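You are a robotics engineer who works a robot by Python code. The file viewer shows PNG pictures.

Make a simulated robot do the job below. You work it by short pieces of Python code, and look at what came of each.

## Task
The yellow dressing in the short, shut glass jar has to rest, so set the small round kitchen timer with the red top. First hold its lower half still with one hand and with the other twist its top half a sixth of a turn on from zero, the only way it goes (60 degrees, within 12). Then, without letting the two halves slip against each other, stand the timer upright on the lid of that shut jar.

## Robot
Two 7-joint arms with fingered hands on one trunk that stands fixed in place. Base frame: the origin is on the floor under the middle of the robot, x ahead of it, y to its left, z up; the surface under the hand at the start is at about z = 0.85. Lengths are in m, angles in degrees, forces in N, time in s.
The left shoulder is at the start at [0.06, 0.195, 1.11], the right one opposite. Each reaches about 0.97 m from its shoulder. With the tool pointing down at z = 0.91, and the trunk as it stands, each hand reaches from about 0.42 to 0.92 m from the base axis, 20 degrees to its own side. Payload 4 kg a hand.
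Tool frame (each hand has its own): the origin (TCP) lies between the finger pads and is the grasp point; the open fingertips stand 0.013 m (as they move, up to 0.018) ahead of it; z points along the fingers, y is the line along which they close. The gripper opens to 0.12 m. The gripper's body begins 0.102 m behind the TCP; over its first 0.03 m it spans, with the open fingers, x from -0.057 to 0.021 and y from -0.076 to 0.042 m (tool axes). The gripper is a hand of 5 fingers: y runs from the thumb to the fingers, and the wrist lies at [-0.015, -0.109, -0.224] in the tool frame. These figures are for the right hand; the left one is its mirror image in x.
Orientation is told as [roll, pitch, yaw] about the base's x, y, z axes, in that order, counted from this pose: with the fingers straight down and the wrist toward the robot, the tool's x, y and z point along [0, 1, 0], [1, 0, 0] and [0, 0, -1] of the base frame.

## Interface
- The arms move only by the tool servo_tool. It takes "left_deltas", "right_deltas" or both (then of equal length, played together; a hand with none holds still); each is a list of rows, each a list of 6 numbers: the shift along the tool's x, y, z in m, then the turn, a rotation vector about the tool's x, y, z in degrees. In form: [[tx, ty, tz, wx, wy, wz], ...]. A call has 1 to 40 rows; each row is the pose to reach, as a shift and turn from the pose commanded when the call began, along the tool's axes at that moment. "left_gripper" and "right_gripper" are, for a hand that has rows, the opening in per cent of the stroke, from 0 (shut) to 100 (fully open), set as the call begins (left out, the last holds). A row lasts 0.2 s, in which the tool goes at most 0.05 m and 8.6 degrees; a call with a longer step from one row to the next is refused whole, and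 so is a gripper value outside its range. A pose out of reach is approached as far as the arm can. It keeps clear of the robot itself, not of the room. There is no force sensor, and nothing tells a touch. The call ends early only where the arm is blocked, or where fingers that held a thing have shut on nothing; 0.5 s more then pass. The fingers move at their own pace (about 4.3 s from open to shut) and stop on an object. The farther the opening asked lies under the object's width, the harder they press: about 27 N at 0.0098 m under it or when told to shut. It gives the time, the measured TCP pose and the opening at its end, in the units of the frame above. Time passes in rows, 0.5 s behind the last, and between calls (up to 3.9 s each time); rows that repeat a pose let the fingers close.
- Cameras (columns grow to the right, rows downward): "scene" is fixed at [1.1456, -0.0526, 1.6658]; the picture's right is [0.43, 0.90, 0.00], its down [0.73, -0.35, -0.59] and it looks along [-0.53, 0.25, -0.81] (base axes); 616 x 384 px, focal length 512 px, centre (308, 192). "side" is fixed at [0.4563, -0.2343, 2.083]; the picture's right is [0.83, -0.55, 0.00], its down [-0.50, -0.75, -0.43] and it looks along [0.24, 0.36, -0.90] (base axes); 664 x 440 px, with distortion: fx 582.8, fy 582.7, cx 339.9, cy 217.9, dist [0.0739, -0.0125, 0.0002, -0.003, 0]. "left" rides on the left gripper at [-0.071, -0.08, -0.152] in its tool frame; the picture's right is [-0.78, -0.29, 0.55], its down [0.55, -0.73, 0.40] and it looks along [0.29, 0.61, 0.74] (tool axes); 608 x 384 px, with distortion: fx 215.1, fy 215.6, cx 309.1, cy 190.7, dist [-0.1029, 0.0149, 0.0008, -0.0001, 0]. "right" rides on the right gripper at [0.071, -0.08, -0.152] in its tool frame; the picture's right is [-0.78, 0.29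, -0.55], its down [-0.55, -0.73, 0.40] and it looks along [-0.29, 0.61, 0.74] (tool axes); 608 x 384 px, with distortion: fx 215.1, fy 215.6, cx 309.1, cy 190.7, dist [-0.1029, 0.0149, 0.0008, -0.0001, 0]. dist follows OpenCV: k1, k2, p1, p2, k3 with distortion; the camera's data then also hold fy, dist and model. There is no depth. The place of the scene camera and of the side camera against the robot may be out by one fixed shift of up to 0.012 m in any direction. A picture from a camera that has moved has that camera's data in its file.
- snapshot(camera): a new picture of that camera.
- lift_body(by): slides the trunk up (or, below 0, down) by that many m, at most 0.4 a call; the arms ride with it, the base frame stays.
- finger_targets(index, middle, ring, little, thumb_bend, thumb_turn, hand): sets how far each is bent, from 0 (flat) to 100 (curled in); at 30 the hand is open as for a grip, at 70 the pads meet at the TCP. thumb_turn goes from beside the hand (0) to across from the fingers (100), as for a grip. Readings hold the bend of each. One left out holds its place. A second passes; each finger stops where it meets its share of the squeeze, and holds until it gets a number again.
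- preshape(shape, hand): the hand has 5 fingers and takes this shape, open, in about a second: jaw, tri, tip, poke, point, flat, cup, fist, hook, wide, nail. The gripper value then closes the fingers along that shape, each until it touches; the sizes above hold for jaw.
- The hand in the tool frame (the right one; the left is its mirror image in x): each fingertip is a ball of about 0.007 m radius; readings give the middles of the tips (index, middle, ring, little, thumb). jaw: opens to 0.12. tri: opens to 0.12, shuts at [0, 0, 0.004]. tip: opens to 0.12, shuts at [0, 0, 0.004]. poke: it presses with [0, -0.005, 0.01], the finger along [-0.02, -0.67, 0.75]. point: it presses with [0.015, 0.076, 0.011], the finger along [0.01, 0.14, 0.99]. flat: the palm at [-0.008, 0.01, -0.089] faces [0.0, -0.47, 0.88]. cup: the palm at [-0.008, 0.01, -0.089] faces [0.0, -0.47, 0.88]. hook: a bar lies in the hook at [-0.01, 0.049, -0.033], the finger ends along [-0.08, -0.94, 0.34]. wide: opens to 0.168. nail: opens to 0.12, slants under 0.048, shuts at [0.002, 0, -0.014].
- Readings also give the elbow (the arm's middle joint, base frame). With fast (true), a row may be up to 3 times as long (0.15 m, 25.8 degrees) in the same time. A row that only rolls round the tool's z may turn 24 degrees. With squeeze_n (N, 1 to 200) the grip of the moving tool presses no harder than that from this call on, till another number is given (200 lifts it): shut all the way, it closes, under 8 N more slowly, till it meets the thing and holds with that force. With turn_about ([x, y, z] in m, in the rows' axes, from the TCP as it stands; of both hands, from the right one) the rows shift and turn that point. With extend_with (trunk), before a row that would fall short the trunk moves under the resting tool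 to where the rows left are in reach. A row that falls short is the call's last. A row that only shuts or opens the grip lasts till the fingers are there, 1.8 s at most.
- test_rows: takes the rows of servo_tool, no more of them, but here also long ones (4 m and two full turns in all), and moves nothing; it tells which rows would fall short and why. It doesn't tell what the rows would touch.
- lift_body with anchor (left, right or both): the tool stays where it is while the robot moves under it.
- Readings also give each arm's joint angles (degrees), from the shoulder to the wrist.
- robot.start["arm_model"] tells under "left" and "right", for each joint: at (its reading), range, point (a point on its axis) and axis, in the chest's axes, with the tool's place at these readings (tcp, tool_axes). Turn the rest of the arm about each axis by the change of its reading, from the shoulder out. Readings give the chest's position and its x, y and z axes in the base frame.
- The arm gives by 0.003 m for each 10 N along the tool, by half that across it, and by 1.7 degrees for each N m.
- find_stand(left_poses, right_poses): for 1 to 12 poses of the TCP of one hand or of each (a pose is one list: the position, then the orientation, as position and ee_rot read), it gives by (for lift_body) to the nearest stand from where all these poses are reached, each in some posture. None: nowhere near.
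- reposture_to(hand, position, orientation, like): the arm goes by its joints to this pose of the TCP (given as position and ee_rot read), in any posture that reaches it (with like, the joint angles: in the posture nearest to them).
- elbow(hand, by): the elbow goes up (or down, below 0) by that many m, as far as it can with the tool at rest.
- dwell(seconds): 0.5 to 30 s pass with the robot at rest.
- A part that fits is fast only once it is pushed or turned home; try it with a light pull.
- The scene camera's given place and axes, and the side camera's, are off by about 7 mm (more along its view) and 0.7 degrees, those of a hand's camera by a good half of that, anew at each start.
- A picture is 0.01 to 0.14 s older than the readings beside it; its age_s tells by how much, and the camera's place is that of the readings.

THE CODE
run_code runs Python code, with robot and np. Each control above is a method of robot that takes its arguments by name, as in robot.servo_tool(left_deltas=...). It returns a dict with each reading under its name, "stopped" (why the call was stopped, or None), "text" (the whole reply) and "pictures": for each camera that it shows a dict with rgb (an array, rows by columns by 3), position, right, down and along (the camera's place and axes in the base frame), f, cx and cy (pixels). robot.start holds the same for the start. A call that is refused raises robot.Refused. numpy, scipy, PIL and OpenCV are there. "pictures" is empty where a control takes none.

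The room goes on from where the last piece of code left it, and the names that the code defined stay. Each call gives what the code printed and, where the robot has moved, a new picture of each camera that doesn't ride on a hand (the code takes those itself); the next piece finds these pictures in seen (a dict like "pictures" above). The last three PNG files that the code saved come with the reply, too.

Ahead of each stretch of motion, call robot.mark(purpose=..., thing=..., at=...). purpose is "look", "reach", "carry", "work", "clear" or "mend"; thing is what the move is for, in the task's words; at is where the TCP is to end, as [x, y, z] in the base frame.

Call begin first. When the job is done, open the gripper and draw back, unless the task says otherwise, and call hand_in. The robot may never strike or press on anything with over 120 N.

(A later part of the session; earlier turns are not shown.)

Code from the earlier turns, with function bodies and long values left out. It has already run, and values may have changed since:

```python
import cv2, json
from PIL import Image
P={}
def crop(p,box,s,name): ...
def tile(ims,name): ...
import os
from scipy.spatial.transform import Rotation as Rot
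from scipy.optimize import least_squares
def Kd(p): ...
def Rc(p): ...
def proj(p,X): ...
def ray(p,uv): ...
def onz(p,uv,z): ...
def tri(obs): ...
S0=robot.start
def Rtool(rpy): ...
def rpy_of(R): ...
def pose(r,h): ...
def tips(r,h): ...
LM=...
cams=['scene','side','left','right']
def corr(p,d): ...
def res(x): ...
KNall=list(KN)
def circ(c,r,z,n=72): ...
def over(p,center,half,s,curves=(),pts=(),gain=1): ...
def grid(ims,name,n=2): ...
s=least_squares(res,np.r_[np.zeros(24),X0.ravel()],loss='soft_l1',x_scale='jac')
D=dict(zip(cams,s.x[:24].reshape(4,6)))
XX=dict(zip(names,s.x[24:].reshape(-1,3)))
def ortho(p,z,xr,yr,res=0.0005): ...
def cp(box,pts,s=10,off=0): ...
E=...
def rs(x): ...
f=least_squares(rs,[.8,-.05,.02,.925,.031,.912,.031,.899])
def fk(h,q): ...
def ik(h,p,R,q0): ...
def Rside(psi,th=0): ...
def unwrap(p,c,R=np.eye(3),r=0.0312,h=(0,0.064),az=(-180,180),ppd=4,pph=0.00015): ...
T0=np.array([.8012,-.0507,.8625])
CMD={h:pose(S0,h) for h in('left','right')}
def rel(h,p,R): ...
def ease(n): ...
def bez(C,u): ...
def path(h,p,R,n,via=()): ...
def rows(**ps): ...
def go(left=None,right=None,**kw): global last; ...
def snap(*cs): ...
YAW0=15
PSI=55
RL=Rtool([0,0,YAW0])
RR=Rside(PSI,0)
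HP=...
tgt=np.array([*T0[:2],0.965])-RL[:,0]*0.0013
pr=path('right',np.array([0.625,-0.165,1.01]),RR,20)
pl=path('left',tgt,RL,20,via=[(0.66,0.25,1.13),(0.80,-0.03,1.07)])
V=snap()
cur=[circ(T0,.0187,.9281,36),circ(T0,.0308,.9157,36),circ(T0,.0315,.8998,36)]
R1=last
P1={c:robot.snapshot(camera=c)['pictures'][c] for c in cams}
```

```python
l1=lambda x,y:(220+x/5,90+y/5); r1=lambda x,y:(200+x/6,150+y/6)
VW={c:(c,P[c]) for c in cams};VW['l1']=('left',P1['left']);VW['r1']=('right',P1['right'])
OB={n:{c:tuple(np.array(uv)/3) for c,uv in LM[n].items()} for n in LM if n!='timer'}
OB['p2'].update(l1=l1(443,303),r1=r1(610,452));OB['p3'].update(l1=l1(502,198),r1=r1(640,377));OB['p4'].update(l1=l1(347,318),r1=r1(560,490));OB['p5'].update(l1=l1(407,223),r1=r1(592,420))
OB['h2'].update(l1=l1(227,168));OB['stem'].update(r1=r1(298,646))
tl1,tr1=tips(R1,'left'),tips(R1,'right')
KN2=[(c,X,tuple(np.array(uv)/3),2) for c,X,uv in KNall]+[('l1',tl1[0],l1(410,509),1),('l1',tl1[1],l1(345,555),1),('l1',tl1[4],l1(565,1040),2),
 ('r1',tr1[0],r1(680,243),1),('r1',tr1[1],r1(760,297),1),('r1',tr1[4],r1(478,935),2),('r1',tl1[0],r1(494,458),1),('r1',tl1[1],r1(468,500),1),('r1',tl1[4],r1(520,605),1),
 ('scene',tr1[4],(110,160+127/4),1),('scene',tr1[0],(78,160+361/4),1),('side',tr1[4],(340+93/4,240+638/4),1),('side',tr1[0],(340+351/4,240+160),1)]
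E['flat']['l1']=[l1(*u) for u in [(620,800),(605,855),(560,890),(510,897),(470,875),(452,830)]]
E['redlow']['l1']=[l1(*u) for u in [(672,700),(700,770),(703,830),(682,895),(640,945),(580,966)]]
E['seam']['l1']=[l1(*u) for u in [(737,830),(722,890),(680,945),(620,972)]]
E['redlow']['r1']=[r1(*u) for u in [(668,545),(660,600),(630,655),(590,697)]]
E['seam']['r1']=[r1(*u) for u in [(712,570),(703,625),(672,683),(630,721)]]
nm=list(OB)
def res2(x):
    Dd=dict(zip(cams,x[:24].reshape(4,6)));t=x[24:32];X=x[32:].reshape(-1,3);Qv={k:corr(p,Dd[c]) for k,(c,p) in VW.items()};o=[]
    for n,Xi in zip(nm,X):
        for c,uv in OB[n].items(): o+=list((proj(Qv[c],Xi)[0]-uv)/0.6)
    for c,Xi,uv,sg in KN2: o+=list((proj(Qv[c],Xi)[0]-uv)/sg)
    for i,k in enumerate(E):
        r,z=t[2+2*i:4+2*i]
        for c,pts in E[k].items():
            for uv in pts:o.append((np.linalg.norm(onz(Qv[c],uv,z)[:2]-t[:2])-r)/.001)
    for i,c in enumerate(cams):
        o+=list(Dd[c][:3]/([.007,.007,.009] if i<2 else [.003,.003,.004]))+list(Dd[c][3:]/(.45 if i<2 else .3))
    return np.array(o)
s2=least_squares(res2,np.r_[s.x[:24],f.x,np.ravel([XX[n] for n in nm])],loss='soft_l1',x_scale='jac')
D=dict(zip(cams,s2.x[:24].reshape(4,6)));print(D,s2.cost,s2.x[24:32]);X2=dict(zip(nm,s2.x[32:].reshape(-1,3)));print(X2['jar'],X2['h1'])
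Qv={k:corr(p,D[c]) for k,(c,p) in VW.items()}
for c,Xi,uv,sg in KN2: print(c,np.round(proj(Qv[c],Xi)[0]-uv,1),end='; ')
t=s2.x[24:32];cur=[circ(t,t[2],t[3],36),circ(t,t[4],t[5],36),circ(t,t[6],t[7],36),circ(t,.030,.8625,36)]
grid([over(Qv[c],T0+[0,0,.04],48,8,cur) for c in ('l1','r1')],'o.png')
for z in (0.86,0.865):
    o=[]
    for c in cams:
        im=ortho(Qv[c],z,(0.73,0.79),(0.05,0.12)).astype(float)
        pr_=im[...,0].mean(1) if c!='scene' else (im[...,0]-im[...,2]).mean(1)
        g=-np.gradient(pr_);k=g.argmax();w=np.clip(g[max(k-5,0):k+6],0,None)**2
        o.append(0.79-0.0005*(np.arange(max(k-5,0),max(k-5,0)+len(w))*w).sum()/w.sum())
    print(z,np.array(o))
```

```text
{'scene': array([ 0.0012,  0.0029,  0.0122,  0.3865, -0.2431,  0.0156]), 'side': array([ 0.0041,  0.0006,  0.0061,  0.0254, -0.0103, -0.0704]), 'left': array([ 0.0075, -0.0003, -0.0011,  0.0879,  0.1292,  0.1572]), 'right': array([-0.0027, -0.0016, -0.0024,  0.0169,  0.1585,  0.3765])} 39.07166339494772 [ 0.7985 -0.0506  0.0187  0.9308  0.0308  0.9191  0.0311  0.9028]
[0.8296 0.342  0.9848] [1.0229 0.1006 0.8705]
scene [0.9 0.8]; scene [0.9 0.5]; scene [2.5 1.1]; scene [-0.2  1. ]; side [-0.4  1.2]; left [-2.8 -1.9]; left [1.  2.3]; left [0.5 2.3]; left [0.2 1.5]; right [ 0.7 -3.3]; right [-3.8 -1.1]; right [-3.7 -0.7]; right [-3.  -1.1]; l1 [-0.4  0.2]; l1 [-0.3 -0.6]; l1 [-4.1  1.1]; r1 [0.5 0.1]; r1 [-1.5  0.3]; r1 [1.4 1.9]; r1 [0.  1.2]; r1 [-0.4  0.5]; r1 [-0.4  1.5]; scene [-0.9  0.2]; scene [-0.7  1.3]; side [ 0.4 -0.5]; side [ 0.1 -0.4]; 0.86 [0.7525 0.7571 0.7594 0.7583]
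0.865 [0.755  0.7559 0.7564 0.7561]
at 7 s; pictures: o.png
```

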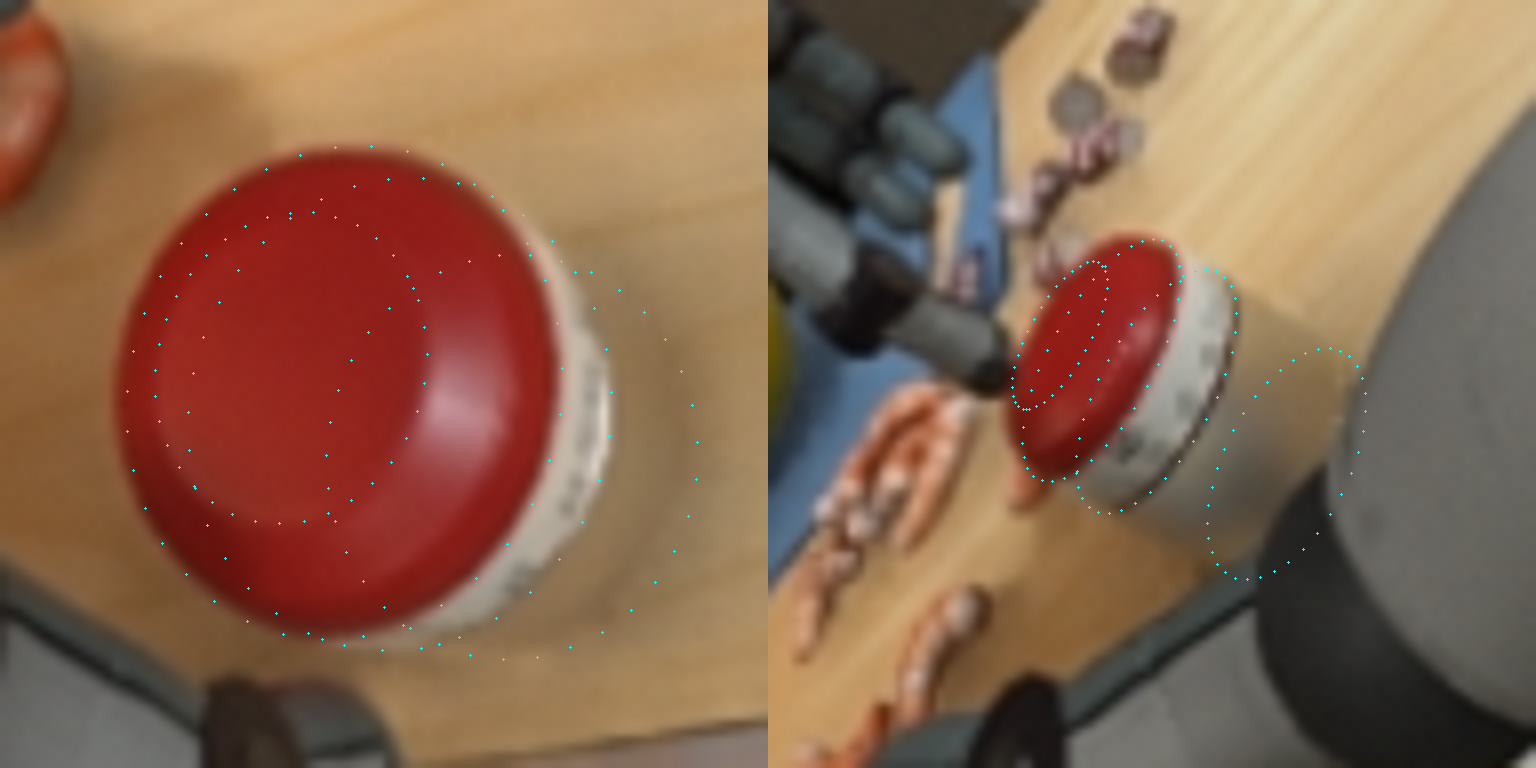

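```python
T0=np.array([0.7985,-0.0506,0.866]);JAR=X2['jar'].copy()
err=pose(last,'left')[0]-CMD['left'][0];print(err)
g=np.array([*T0[:2],0.9172])-err*0.7
go(left=path('left',g,RL,6))
V=snap()
cur=[circ(t,t[4],t[5],36),circ(t,t[6],t[7],36)]
print(tips(last,'left'))
grid([over(V[c],T0+[0,0,.04],64,6,cur,tips(last,'left')[[0,1,4]]) for c in ('left','right')],'o.png')
```

```text
[-0.0007  0.0013  0.0014]
t: 9.0
left_position: [0.7986, -0.0519, 0.9188]
left_ee_rot: [-0.2, 0.0, 15.1]
left_width: 0.0865
left_shape: tri
left_bend: [41.0, 41.0, 95.0, 96.0, 41.0, 99.0]
left_fingertips: [[-0.0086, 0.0501, 0.0054], [0.0077, 0.0503, 0.0046], [0.0243, -0.0093, -0.0654], [0.0375, -0.0101, -0.0737], [0.0003, -0.0506, 0.0044]]
left_joint angles: [-27.4, 68.7, -5.2, 60.6, -57.8, 42.1, 76.7]
left_elbow: [0.3648, 0.0816, 1.2495]
right_position: [0.6238, -0.1659, 1.0108]
right_ee_rot: [90.1, 0.2, -35.0]
right_width: 0.0964
right_shape: tri
right_bend: [38.0, 38.0, 95.0, 96.0, 38.0, 98.0]
right_fingertips: [[0.0074, 0.0559, 0.005], [-0.0087, 0.0552, 0.0059], [-0.024, -0.0092, -0.0657], [-0.0369, -0.0118, -0.0732], [0.0003, -0.0556, 0.0039]]
right_joint angles: [62.9, 48.8, 56.8, 134.9, -28.3, -52.3, 42.7]
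right_elbow: [0.2166, -0.4889, 1.2341]
left joints allow a turn about the tool's z of: [80.0, -30.0]
trunk travel left (down, up): [-0.532, 0.058]
chest position: [0.0021, -0.0009, 1.1093]
chest axes: [[1.0, 0.0, -0.0024], [0.0, 1.0, 0.0013], [0.0024, -0.0013, 1.0]]
[[ 0.8492 -0.0472  0.9134]
 [ 0.8452 -0.0314  0.9142]
 [ 0.7832 -0.0306  0.9841]
 [ 0.779  -0.0181  0.9924]
 [ 0.7497 -0.0648  0.9144]]
at 9 s; pictures: scene, side, o.png
```

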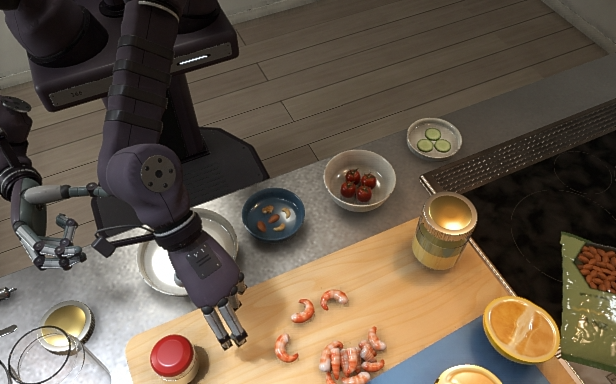

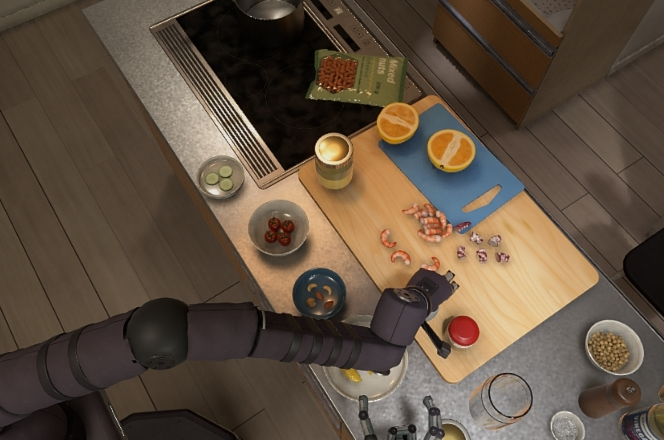

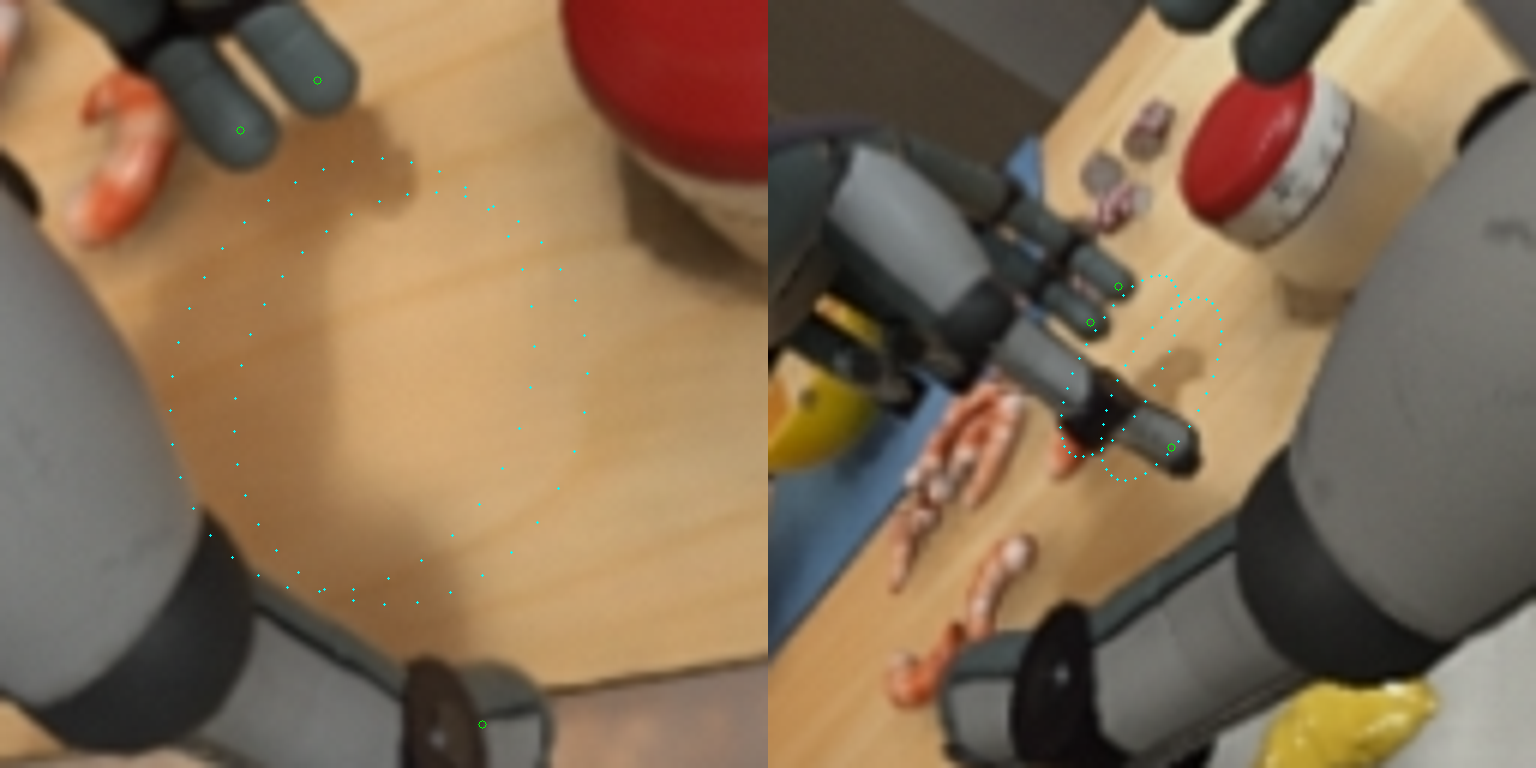

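```python
def redc(p,guess,half=70):
    im=p['rgb'].astype(float);m=((im[...,0]>1.9*im[...,1])&(im[...,0]>1.9*im[...,2])&(im[...,0]>55)&(im[...,1]<1.45*im[...,2]+5)).astype(np.uint8)
    m=cv2.morphologyEx(m,cv2.MORPH_OPEN,np.ones((3,3),np.uint8))
    cs,_=cv2.findContours(m,cv2.RETR_EXTERNAL,cv2.CHAIN_APPROX_NONE);u=proj(p,guess)[0]
    cs=[c for c in cs if np.linalg.norm(c[:,0].mean(0)-u)<half];c=cv2.convexHull(max(cs,key=cv2.contourArea));M=cv2.moments(c)
    return np.array([M['m10'],M['m01']])/M['m00']+.5
V=snap()
for c,k in (('scene','scene'),('side','side'),('left','l1'),('right','r1')):
    a=onz(Qv[k],redc(Qv[k],T0+[0,0,.055]),.921);b=onz(V[c],redc(V[c],[.84,-.13,.921]),.921);print(c,a,b,b-a)
T1=np.array([*(T0+onz(V['scene'],redc(V['scene'],[.84,-.13,.921]),.921)-onz(Qv['scene'],redc(Qv['scene'],T0+[0,0,.055]),.921))[:2],.866])
def tcur(T): return [circ(T,.0187,T[2]+.0648,36),circ(T,.0308,T[2]+.0531,36),circ(T,.0311,T[2]+.0368,36),circ(T,.03,T[2],36)]
grid([over(V[c],T1+[0,0,.04],60,6,tcur(T1)) for c in cams],'o.png')
grid([Image.fromarray(np.clip(np.abs(V[c]['rgb'].astype(int)-P[c]['rgb'])*3,0,255).astype(np.uint8)) for c in ('scene','side')]+[Image.fromarray(V[c]['rgb']) for c in ('left','right')],'d.png')
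grid([unwrap(V[c],T1,az=(-90,290),pph=.0002) for c in cams],'u.png',1)
print(T1)
```

```text
scene [ 0.7983 -0.0517  0.921 ] [ 0.8341 -0.1252  0.921 ] [ 0.0358 -0.0735  0.    ]
side [ 0.7966 -0.0527  0.921 ] [ 0.8312 -0.1266  0.921 ] [ 0.0345 -0.0739  0.    ]
left [ 0.7963 -0.0528  0.921 ] [ 0.8314 -0.1259  0.921 ] [ 0.0352 -0.0731  0.    ]
right [ 0.7998 -0.0497  0.921 ] [ 0.8315 -0.1232  0.921 ] [ 0.0317 -0.0735  0.    ]
[ 0.8343 -0.1241  0.866 ]
at 9 s; pictures: o.png, d.png, u.png
```

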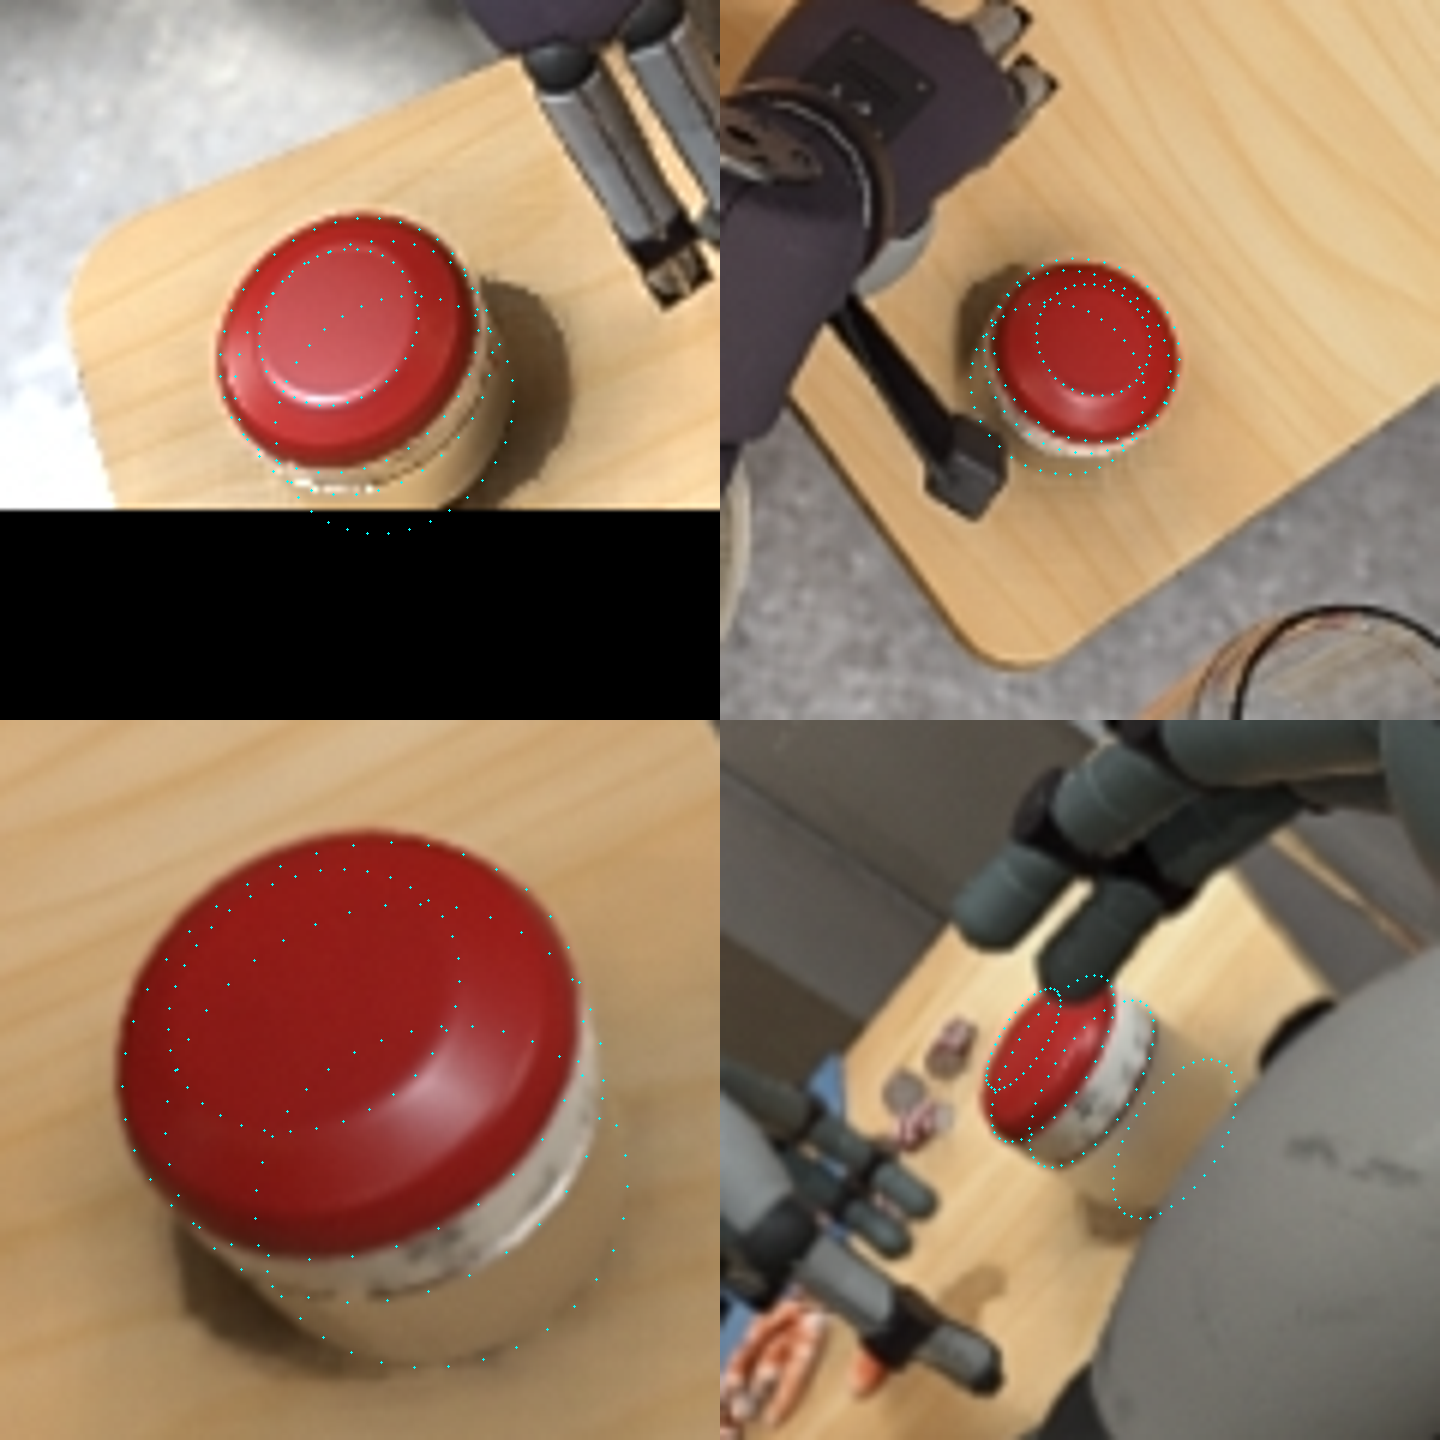

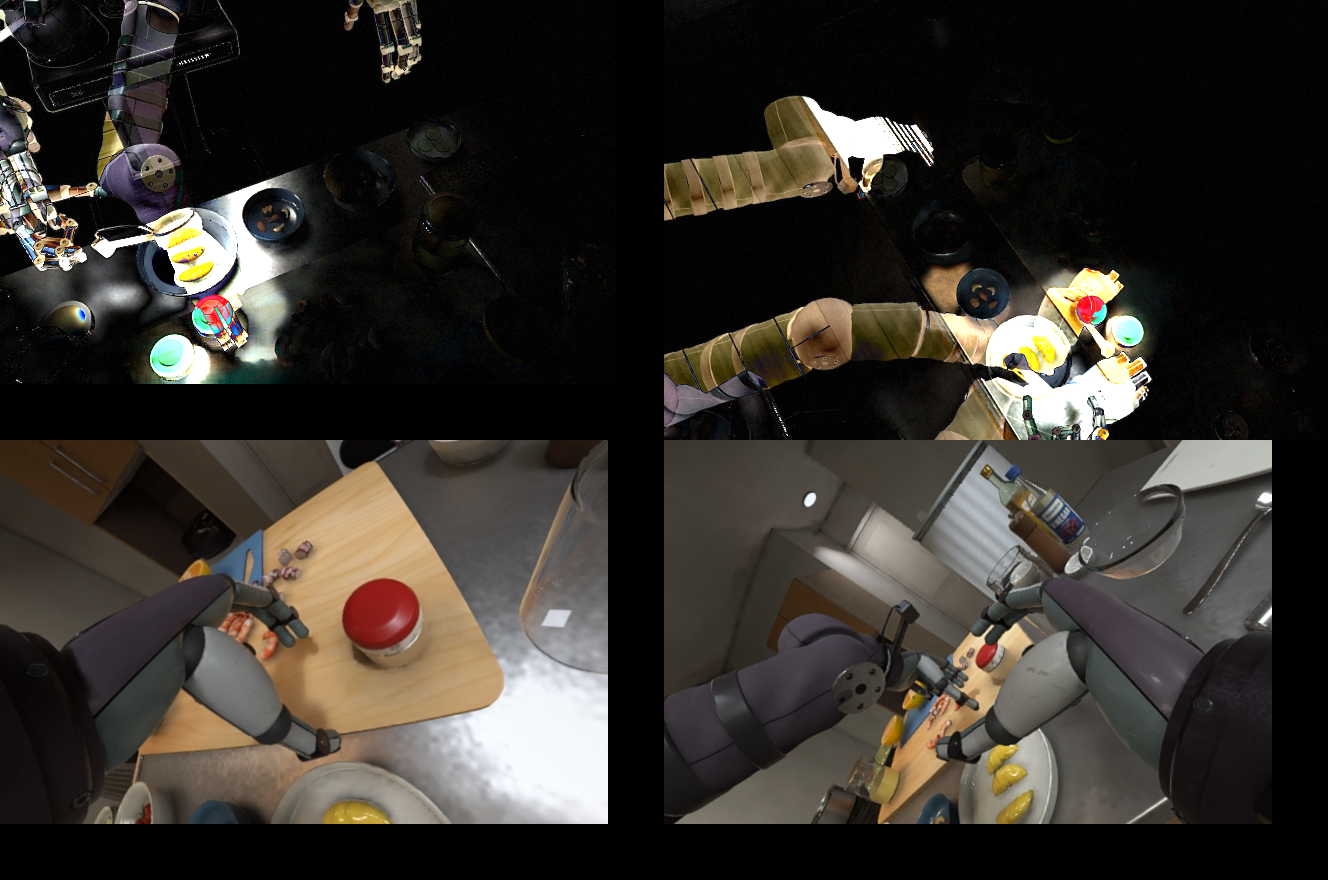

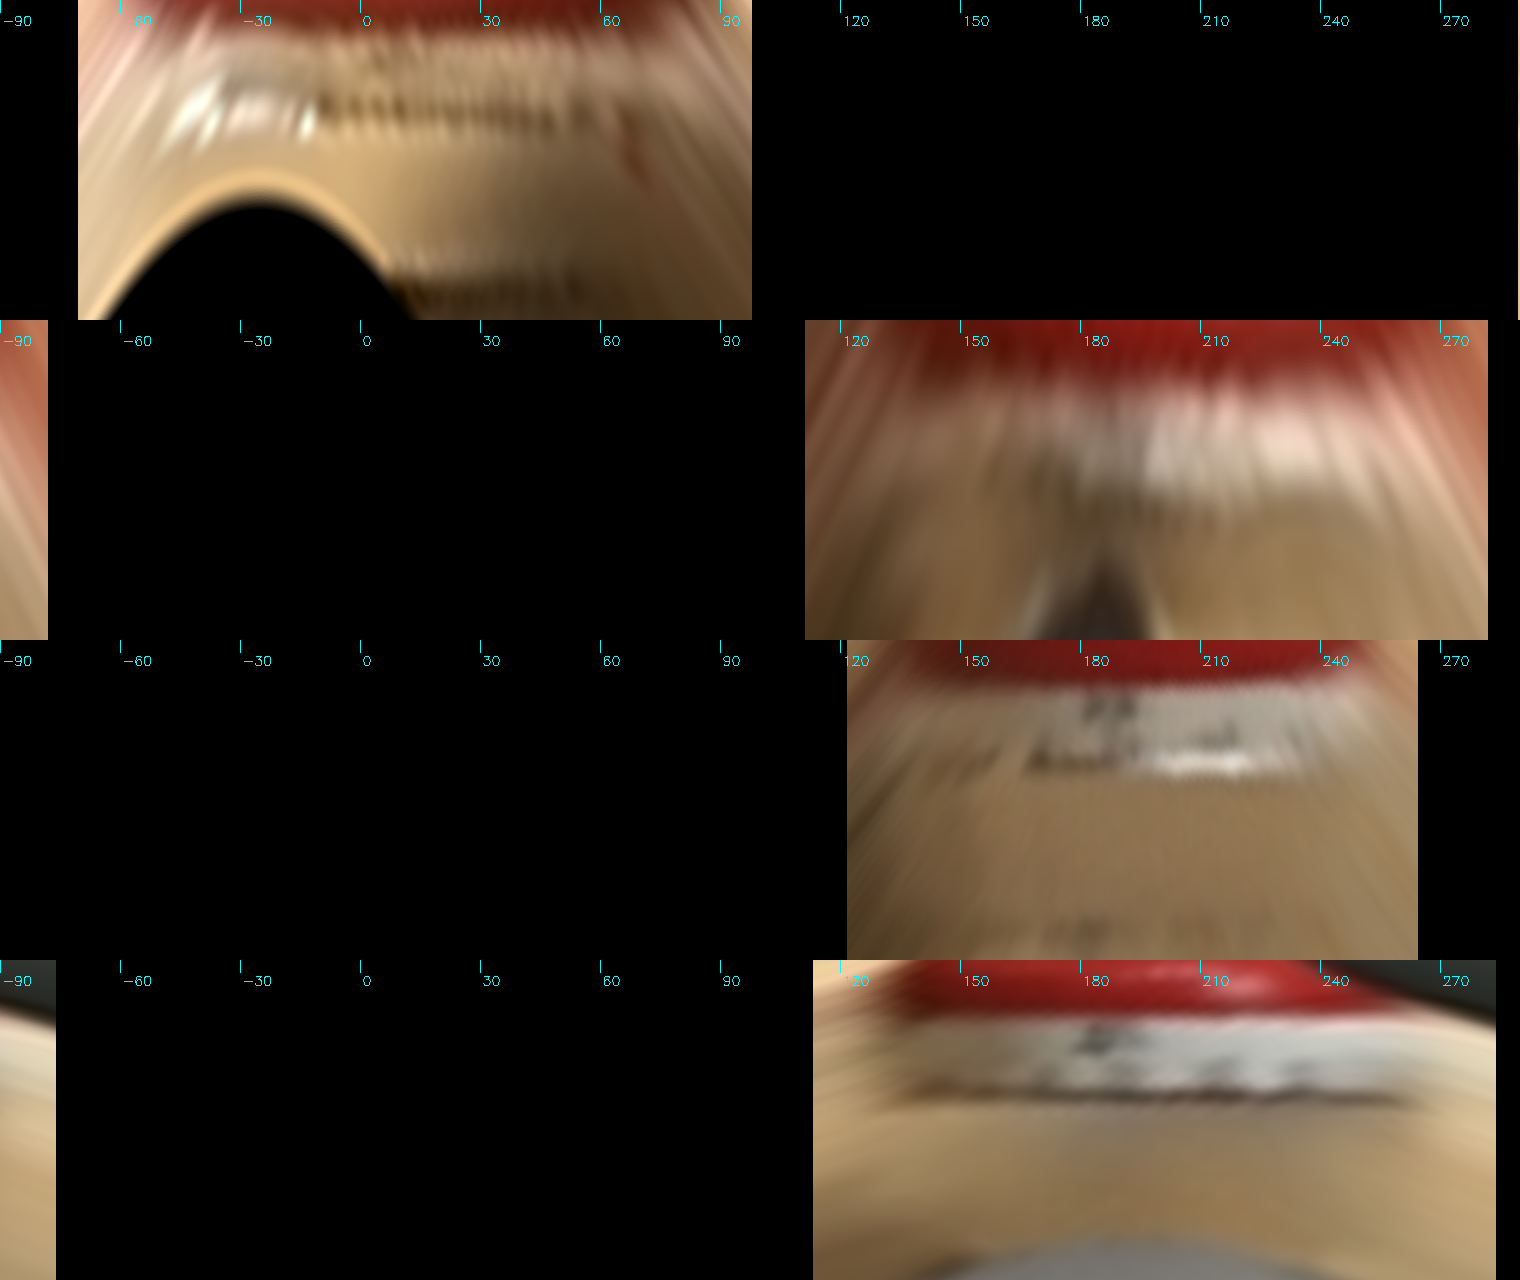

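```python
T1=np.array([0.8334,-0.1240,0.866])
qL=np.array(last['left_joint angles'])
for yaw in (-20,-10,0,5,10,15): print(yaw,*ik('left',np.array([*T1[:2],.917]),Rtool([0,0,yaw]),qL))
p0=CMD['left'][0]
g=np.array([*T1[:2],0.9155])
pl=path('left',g,RL,9,via=[g+RL[:,0]*0.075,g+RL[:,0]*0.04])
tp=np.array(last['left_fingertips'])[[0,1,4]]
print([round(np.linalg.norm((a[0]+tp@a[1].T)[:,:2]-T1[:2],axis=1).min()-.031-.007,4) for a in pl])
print(robot.test_rows(**rows(left=pl))['text'])
```

```text
-20 [-16.0405  91.5564  56.3908  22.3668 -88.5149  52.5407  22.0233] 2.157383433870094 [0.3898 0.0644 1.1253]
-10 [-17.9679  91.4022  48.8748  22.3599 -88.5773  53.723   35.6131] 2.057568815525583 [0.3863 0.0557 1.1253]
0 [-19.7498  91.5557  42.9829  22.3118 -89.2509  55.9556  48.4882] 3.583766207278927 [0.3827 0.0474 1.1243]
5 [-20.5807  91.6745  40.4011  22.2961 -89.4772  57.3314  54.5875] 4.898524537756369 [0.3809 0.0436 1.1237]
10 [-21.3577  91.8122  38.0927  22.2866 -89.6341  58.8403  60.4428] 6.534517220204711 [0.3792 0.0399 1.1231]
15 [-22.0742  91.9628  36.0704  22.2798 -89.7287  60.4535  66.0521] 8.4532432150253 [0.3776 0.0366 1.1225]
[np.float64(0.0411), np.float64(0.0407), np.float64(0.038), np.float64(0.0318), np.float64(0.0232), np.float64(0.0158), np.float64(0.0123), np.float64(0.0123), np.float64(0.0126)]
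left hand would fall short: row 7, 8, 9 (row 7: the arm is stretched; short by 0.014 m and 0.0 degrees; no clear posture reaches the last pose from here; it does with the tool turned by [-15.0, -26.0, 0.0] degrees about the base axes; with extend_with the robot looks for a place from which the rows are in reach)
left fingertips at the last pose, as now bent (base frame): [[0.883, -0.12, 0.912], [0.879, -0.103, 0.912], [0.816, -0.103, 0.982], [0.813, -0.091, 0.99], [0.783, -0.137, 0.913]]
at 9 s; pictures: scene, side
```

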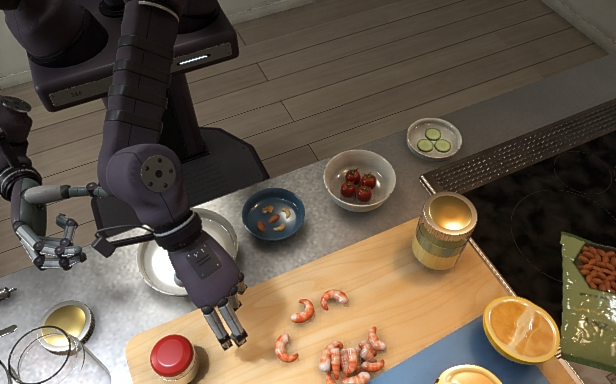

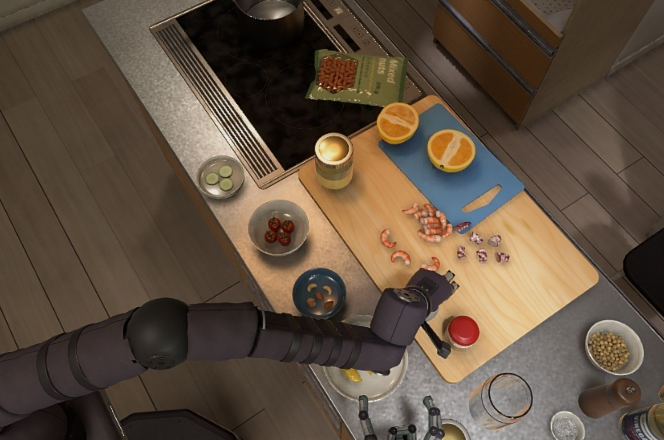

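```python
pR,RRm=pose(R1,'right')
for nme,a,b in(('ringPIP',(258,328),(286,755)),('ringDIP',(288,252),(212,763)),('idxDIP',(235,365),(377,687)),('idxPIP',(152,345),(378,768)),('thumbIP',(365,110),(93,698))):
    X,e=tri([(Qv['scene'],(a[0]/4,160+a[1]/4)),(Qv['side'],(340+b[0]/4,240+b[1]/4))]);print(nme,RRm.T@(X-pR),e)
for rpy in ([-10,-3,15],[-12,-4,15],[-10,-5,10],[-8,-5,5],[-10,-4,5],[-6,-5,0],[0,-6,-15],[-14,-3,15]):
    Rg=Rtool(rpy);q,e,_=ik('left',np.array([*T1[:2],.917]),Rg,qL)
    pl=path('left',g,Rg,9,via=[g+RL[:,0]*0.075,g+RL[:,0]*0.04])
    print(rpy,q.round(0),round(e,2),(tp@Rg.T)[:,2],robot.test_rows(**rows(left=pl))['text'].split('\n')[0][:110])
```

```text
ringPIP [-0.0231  0.0294 -0.0399] [array([-0.1,  0.1]), array([-0.1, -0.1])]
ringDIP [-0.0225 -0.0036 -0.0437] [array([-0.5,  0.3]), array([-0.4, -0.3])]
idxDIP [ 0.0165  0.0644 -0.0155] [array([-0.2,  0.1]), array([-0.2, -0.1])]
idxPIP [ 0.0179  0.0626 -0.0476] [array([-0.5,  0.3]), array([-0.4, -0.3])]
thumbIP [ 0.0064 -0.0558 -0.0228] [array([ 0.4, -0.2]), array([0.3, 0.3])]
[-10, -3, 15] [-27.  80.   0.  42. -58.  41.  77.] 0.0 [-0.0012 -0.0032 -0.007 ] every row is in reach
[-12, -4, 15] [-27.  78.  -3.  48. -58.  36.  82.] 0.0 [ 0.     -0.0026 -0.0079] every row is in reach
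[-10, -5, 10] [-27.  77.  -2.  48. -59.  34.  77.] 0.0 [ 0.0006 -0.0015 -0.0088] every row is in reach
[-8, -5, 5] [-25.  77.   1.  47. -60.  34.  70.] 0.0 [ 0.0002 -0.0012 -0.0088] every row is in reach
[-10, -4, 5] [-24.  77.   2.  47. -58.  34.  69.] 0.0 [-0.0003 -0.0023 -0.0079] every row is in reach
[-6, -5, 0] [-24.  78.   4.  46. -60.  34.  63.] 0.0 [-0.0001 -0.001  -0.0088] every row is in reach
[0, -6, -15] [-21.  77.  10.  46. -61.  32.  44.] 0.01 [-0.0001  0.0007 -0.0097] every row is in reach
[-14, -3, 15] [-27.  77.  -2.  49. -58.  34.  82.] 0.0 [-0.0005 -0.0037 -0.007 ] every row is in reach
at 9 s; pictures: scene, side
```

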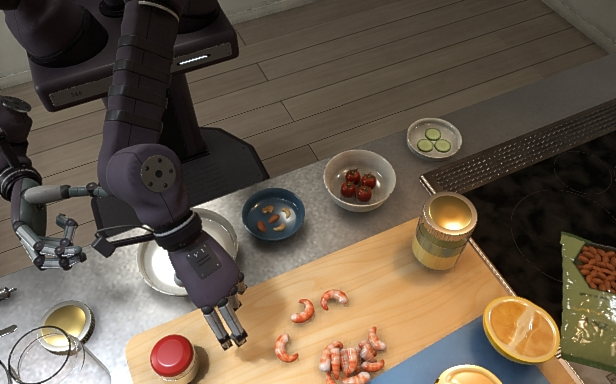

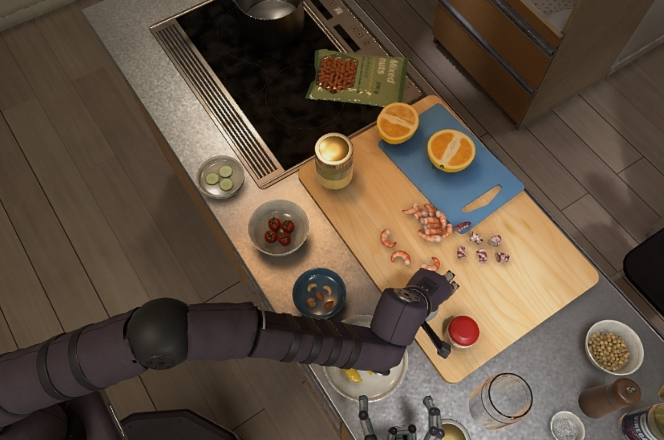

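```python
RG=Rtool([-14,-2,14])
err=pose(last,'left')[0]-CMD['left'][0];print(err)
G=np.array([*T1[:2],0.9122])-RG@[0,0,0.005]
g=G-err
pl=path('left',g,RG,9,via=[g+RL[:,0]*0.075+[0,0,.003],g+RL[:,0]*0.04+[0,0,.003]])
print([round(np.linalg.norm((a[0]+tp@a[1].T)[:,:2]-T1[:2],axis=1).min()-.031-.007,4) for a in pl])
tx=robot.test_rows(**rows(left=pl))['text'];print(tx)
assert tx.startswith('every row')
robot.mark(purpose='mend',thing='kitchen timer, at its new place',at=G.tolist())
go(left=pl)
V=snap()
print(tips(last,'left'),G)
grid([over(V[c],T1+[0,0,.04],64,6,tcur(T1)[:3],tips(last,'left')[[0,1,4]]) for c in ('left','right')],'o.png')
```

```text
[-0.0004 -0.0004  0.0026]
[np.float64(0.0411), np.float64(0.041), np.float64(0.0384), np.float64(0.0322), np.float64(0.0235), np.float64(0.016), np.float64(0.0126), np.float64(0.0123), np.float64(0.0121)]
every row is in reach
left fingertips at the last pose, as now bent (base frame): [[0.883, -0.12, 0.915], [0.879, -0.104, 0.911], [0.811, -0.087, 0.973], [0.807, -0.073, 0.978], [0.783, -0.136, 0.91]]
t: 11.3
left_position: [0.8312, -0.1222, 0.9172]
left_ee_rot: [-14.0, -2.0, 14.0]
left_width: 0.0865
left_shape: tri
left_bend: [41.0, 41.0, 95.0, 96.0, 41.0, 99.0]
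left_fingertips: [[-0.0086, 0.0501, 0.0054], [0.0077, 0.0503, 0.0046], [0.0243, -0.0093, -0.0654], [0.0375, -0.0101, -0.0737], [0.0003, -0.0506, 0.0044]]
left_joint angles: [-26.1, 75.7, -1.6, 49.4, -56.2, 34.2, 79.3]
left_elbow: [0.3745, 0.0706, 1.2061]
right_position: [0.6237, -0.166, 1.0108]
right_ee_rot: [90.1, 0.2, -35.0]
right_width: 0.0964
right_shape: tri
right_bend: [38.0, 38.0, 95.0, 96.0, 38.0, 98.0]
right_fingertips: [[0.0074, 0.0559, 0.005], [-0.0087, 0.0552, 0.0059], [-0.024, -0.0092, -0.0657], [-0.0369, -0.0118, -0.0732], [0.0003, -0.0556, 0.0039]]
right_joint angles: [62.9, 48.8, 56.8, 134.9, -28.3, -52.3, 42.7]
right_elbow: [0.2155, -0.4859, 1.2318]
left joints allow a turn about the tool's z of: [60.0, -10.0]
trunk travel left (down, up): [-0.532, 0.058]
chest position: [0.0021, -0.001, 1.1093]
chest axes: [[1.0, 0.0, -0.0025], [0.0, 1.0, 0.0014], [0.0025, -0.0014, 1.0]]
[[ 0.8822 -0.1194  0.9158]
 [ 0.8787 -0.1038  0.9126]
 [ 0.8107 -0.0867  0.9744]
 [ 0.8062 -0.0726  0.9792]
 [ 0.7825 -0.1351  0.9111]] [ 0.8329 -0.1229  0.917 ]
at 11 s; pictures: scene, side, o.png
```

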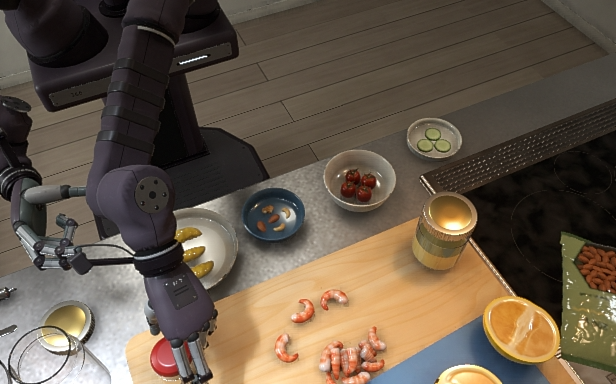

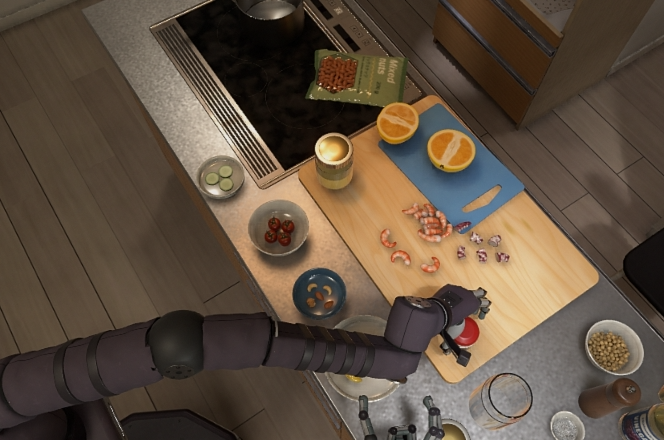

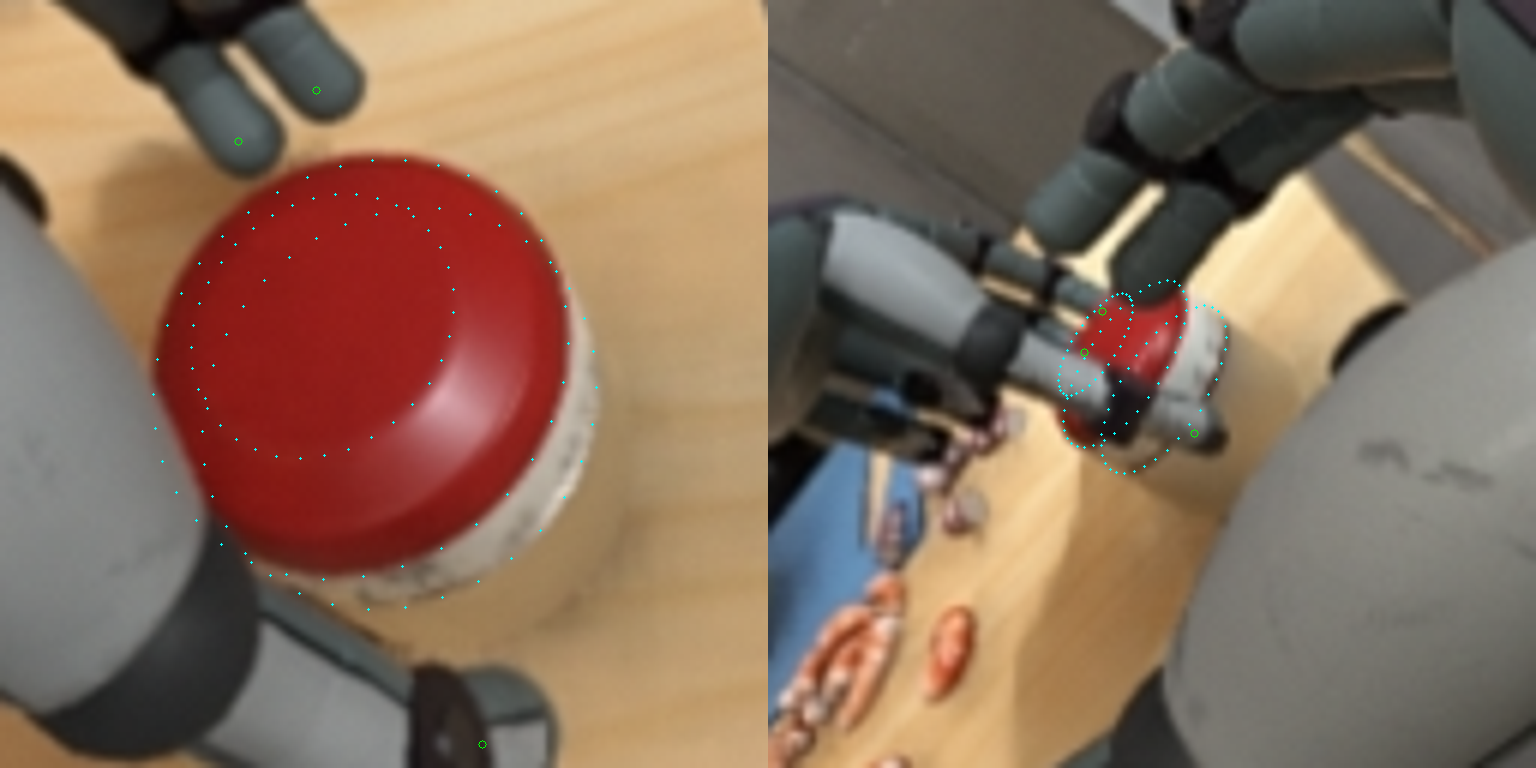

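```python
robot.mark(purpose='reach',thing='top half of the kitchen timer',at=G.tolist())
pl=path('left',CMD['left'][0]+[0.0025,-0.0005,0],RG,2);pl+= [pl[-1]]*5
go(left=pl,left_gripper=0,squeeze_n=20)
V=snap();RGRIP=last
print(tips(last,'left'))
grid([over(V[c],T1+[0,0,.04],64,6,tcur(T1)[:3],tips(last,'left')[[0,1,4]]) for c in ('left','right','scene')],'o.png')
```

```text
t: 13.2
left_position: [0.8347, -0.1232, 0.9152]
left_ee_rot: [-14.0, -2.0, 14.0]
left_width: 0.0529
left_shape: tri
left_bend: [53.0, 53.0, 99.0, 99.0, 52.0, 100.0]
left_fingertips: [[-0.0086, 0.0324, 0.0047], [0.0088, 0.0329, 0.0054], [0.0236, -0.0086, -0.0732], [0.0375, -0.009, -0.0788], [-0.001, -0.0367, 0.0038]]
left_joint angles: [-25.8, 76.6, -0.9, 47.7, -56.0, 34.9, 78.4]
left_elbow: [0.376, 0.0647, 1.2022]
right_position: [0.6238, -0.166, 1.0107]
right_ee_rot: [90.1, 0.2, -35.0]
right_width: 0.0964
right_shape: tri
right_bend: [38.0, 38.0, 95.0, 96.0, 38.0, 98.0]
right_fingertips: [[0.0074, 0.0559, 0.005], [-0.0087, 0.0552, 0.0059], [-0.024, -0.0092, -0.0657], [-0.0369, -0.0118, -0.0732], [0.0003, -0.0556, 0.0039]]
right_joint angles: [62.9, 48.8, 56.8, 134.9, -28.3, -52.3, 42.7]
right_elbow: [0.214, -0.4879, 1.2323]
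left joints allow a turn about the tool's z of: [60.0, -10.0]
trunk travel left (down, up): [-0.532, 0.058]
chest position: [0.0022, -0.001, 1.1093]
chest axes: [[1.0, 0.0, -0.0025], [0.0, 1.0, 0.0014], [0.0025, -0.0014, 1.0]]
[[ 0.8685 -0.1245  0.9139]
 [ 0.8651 -0.1082  0.909 ]
 [ 0.8143 -0.0864  0.9802]
 [ 0.8103 -0.0721  0.9822]
 [ 0.7997 -0.1339  0.9105]]
at 13 s; pictures: scene, side, o.png
```

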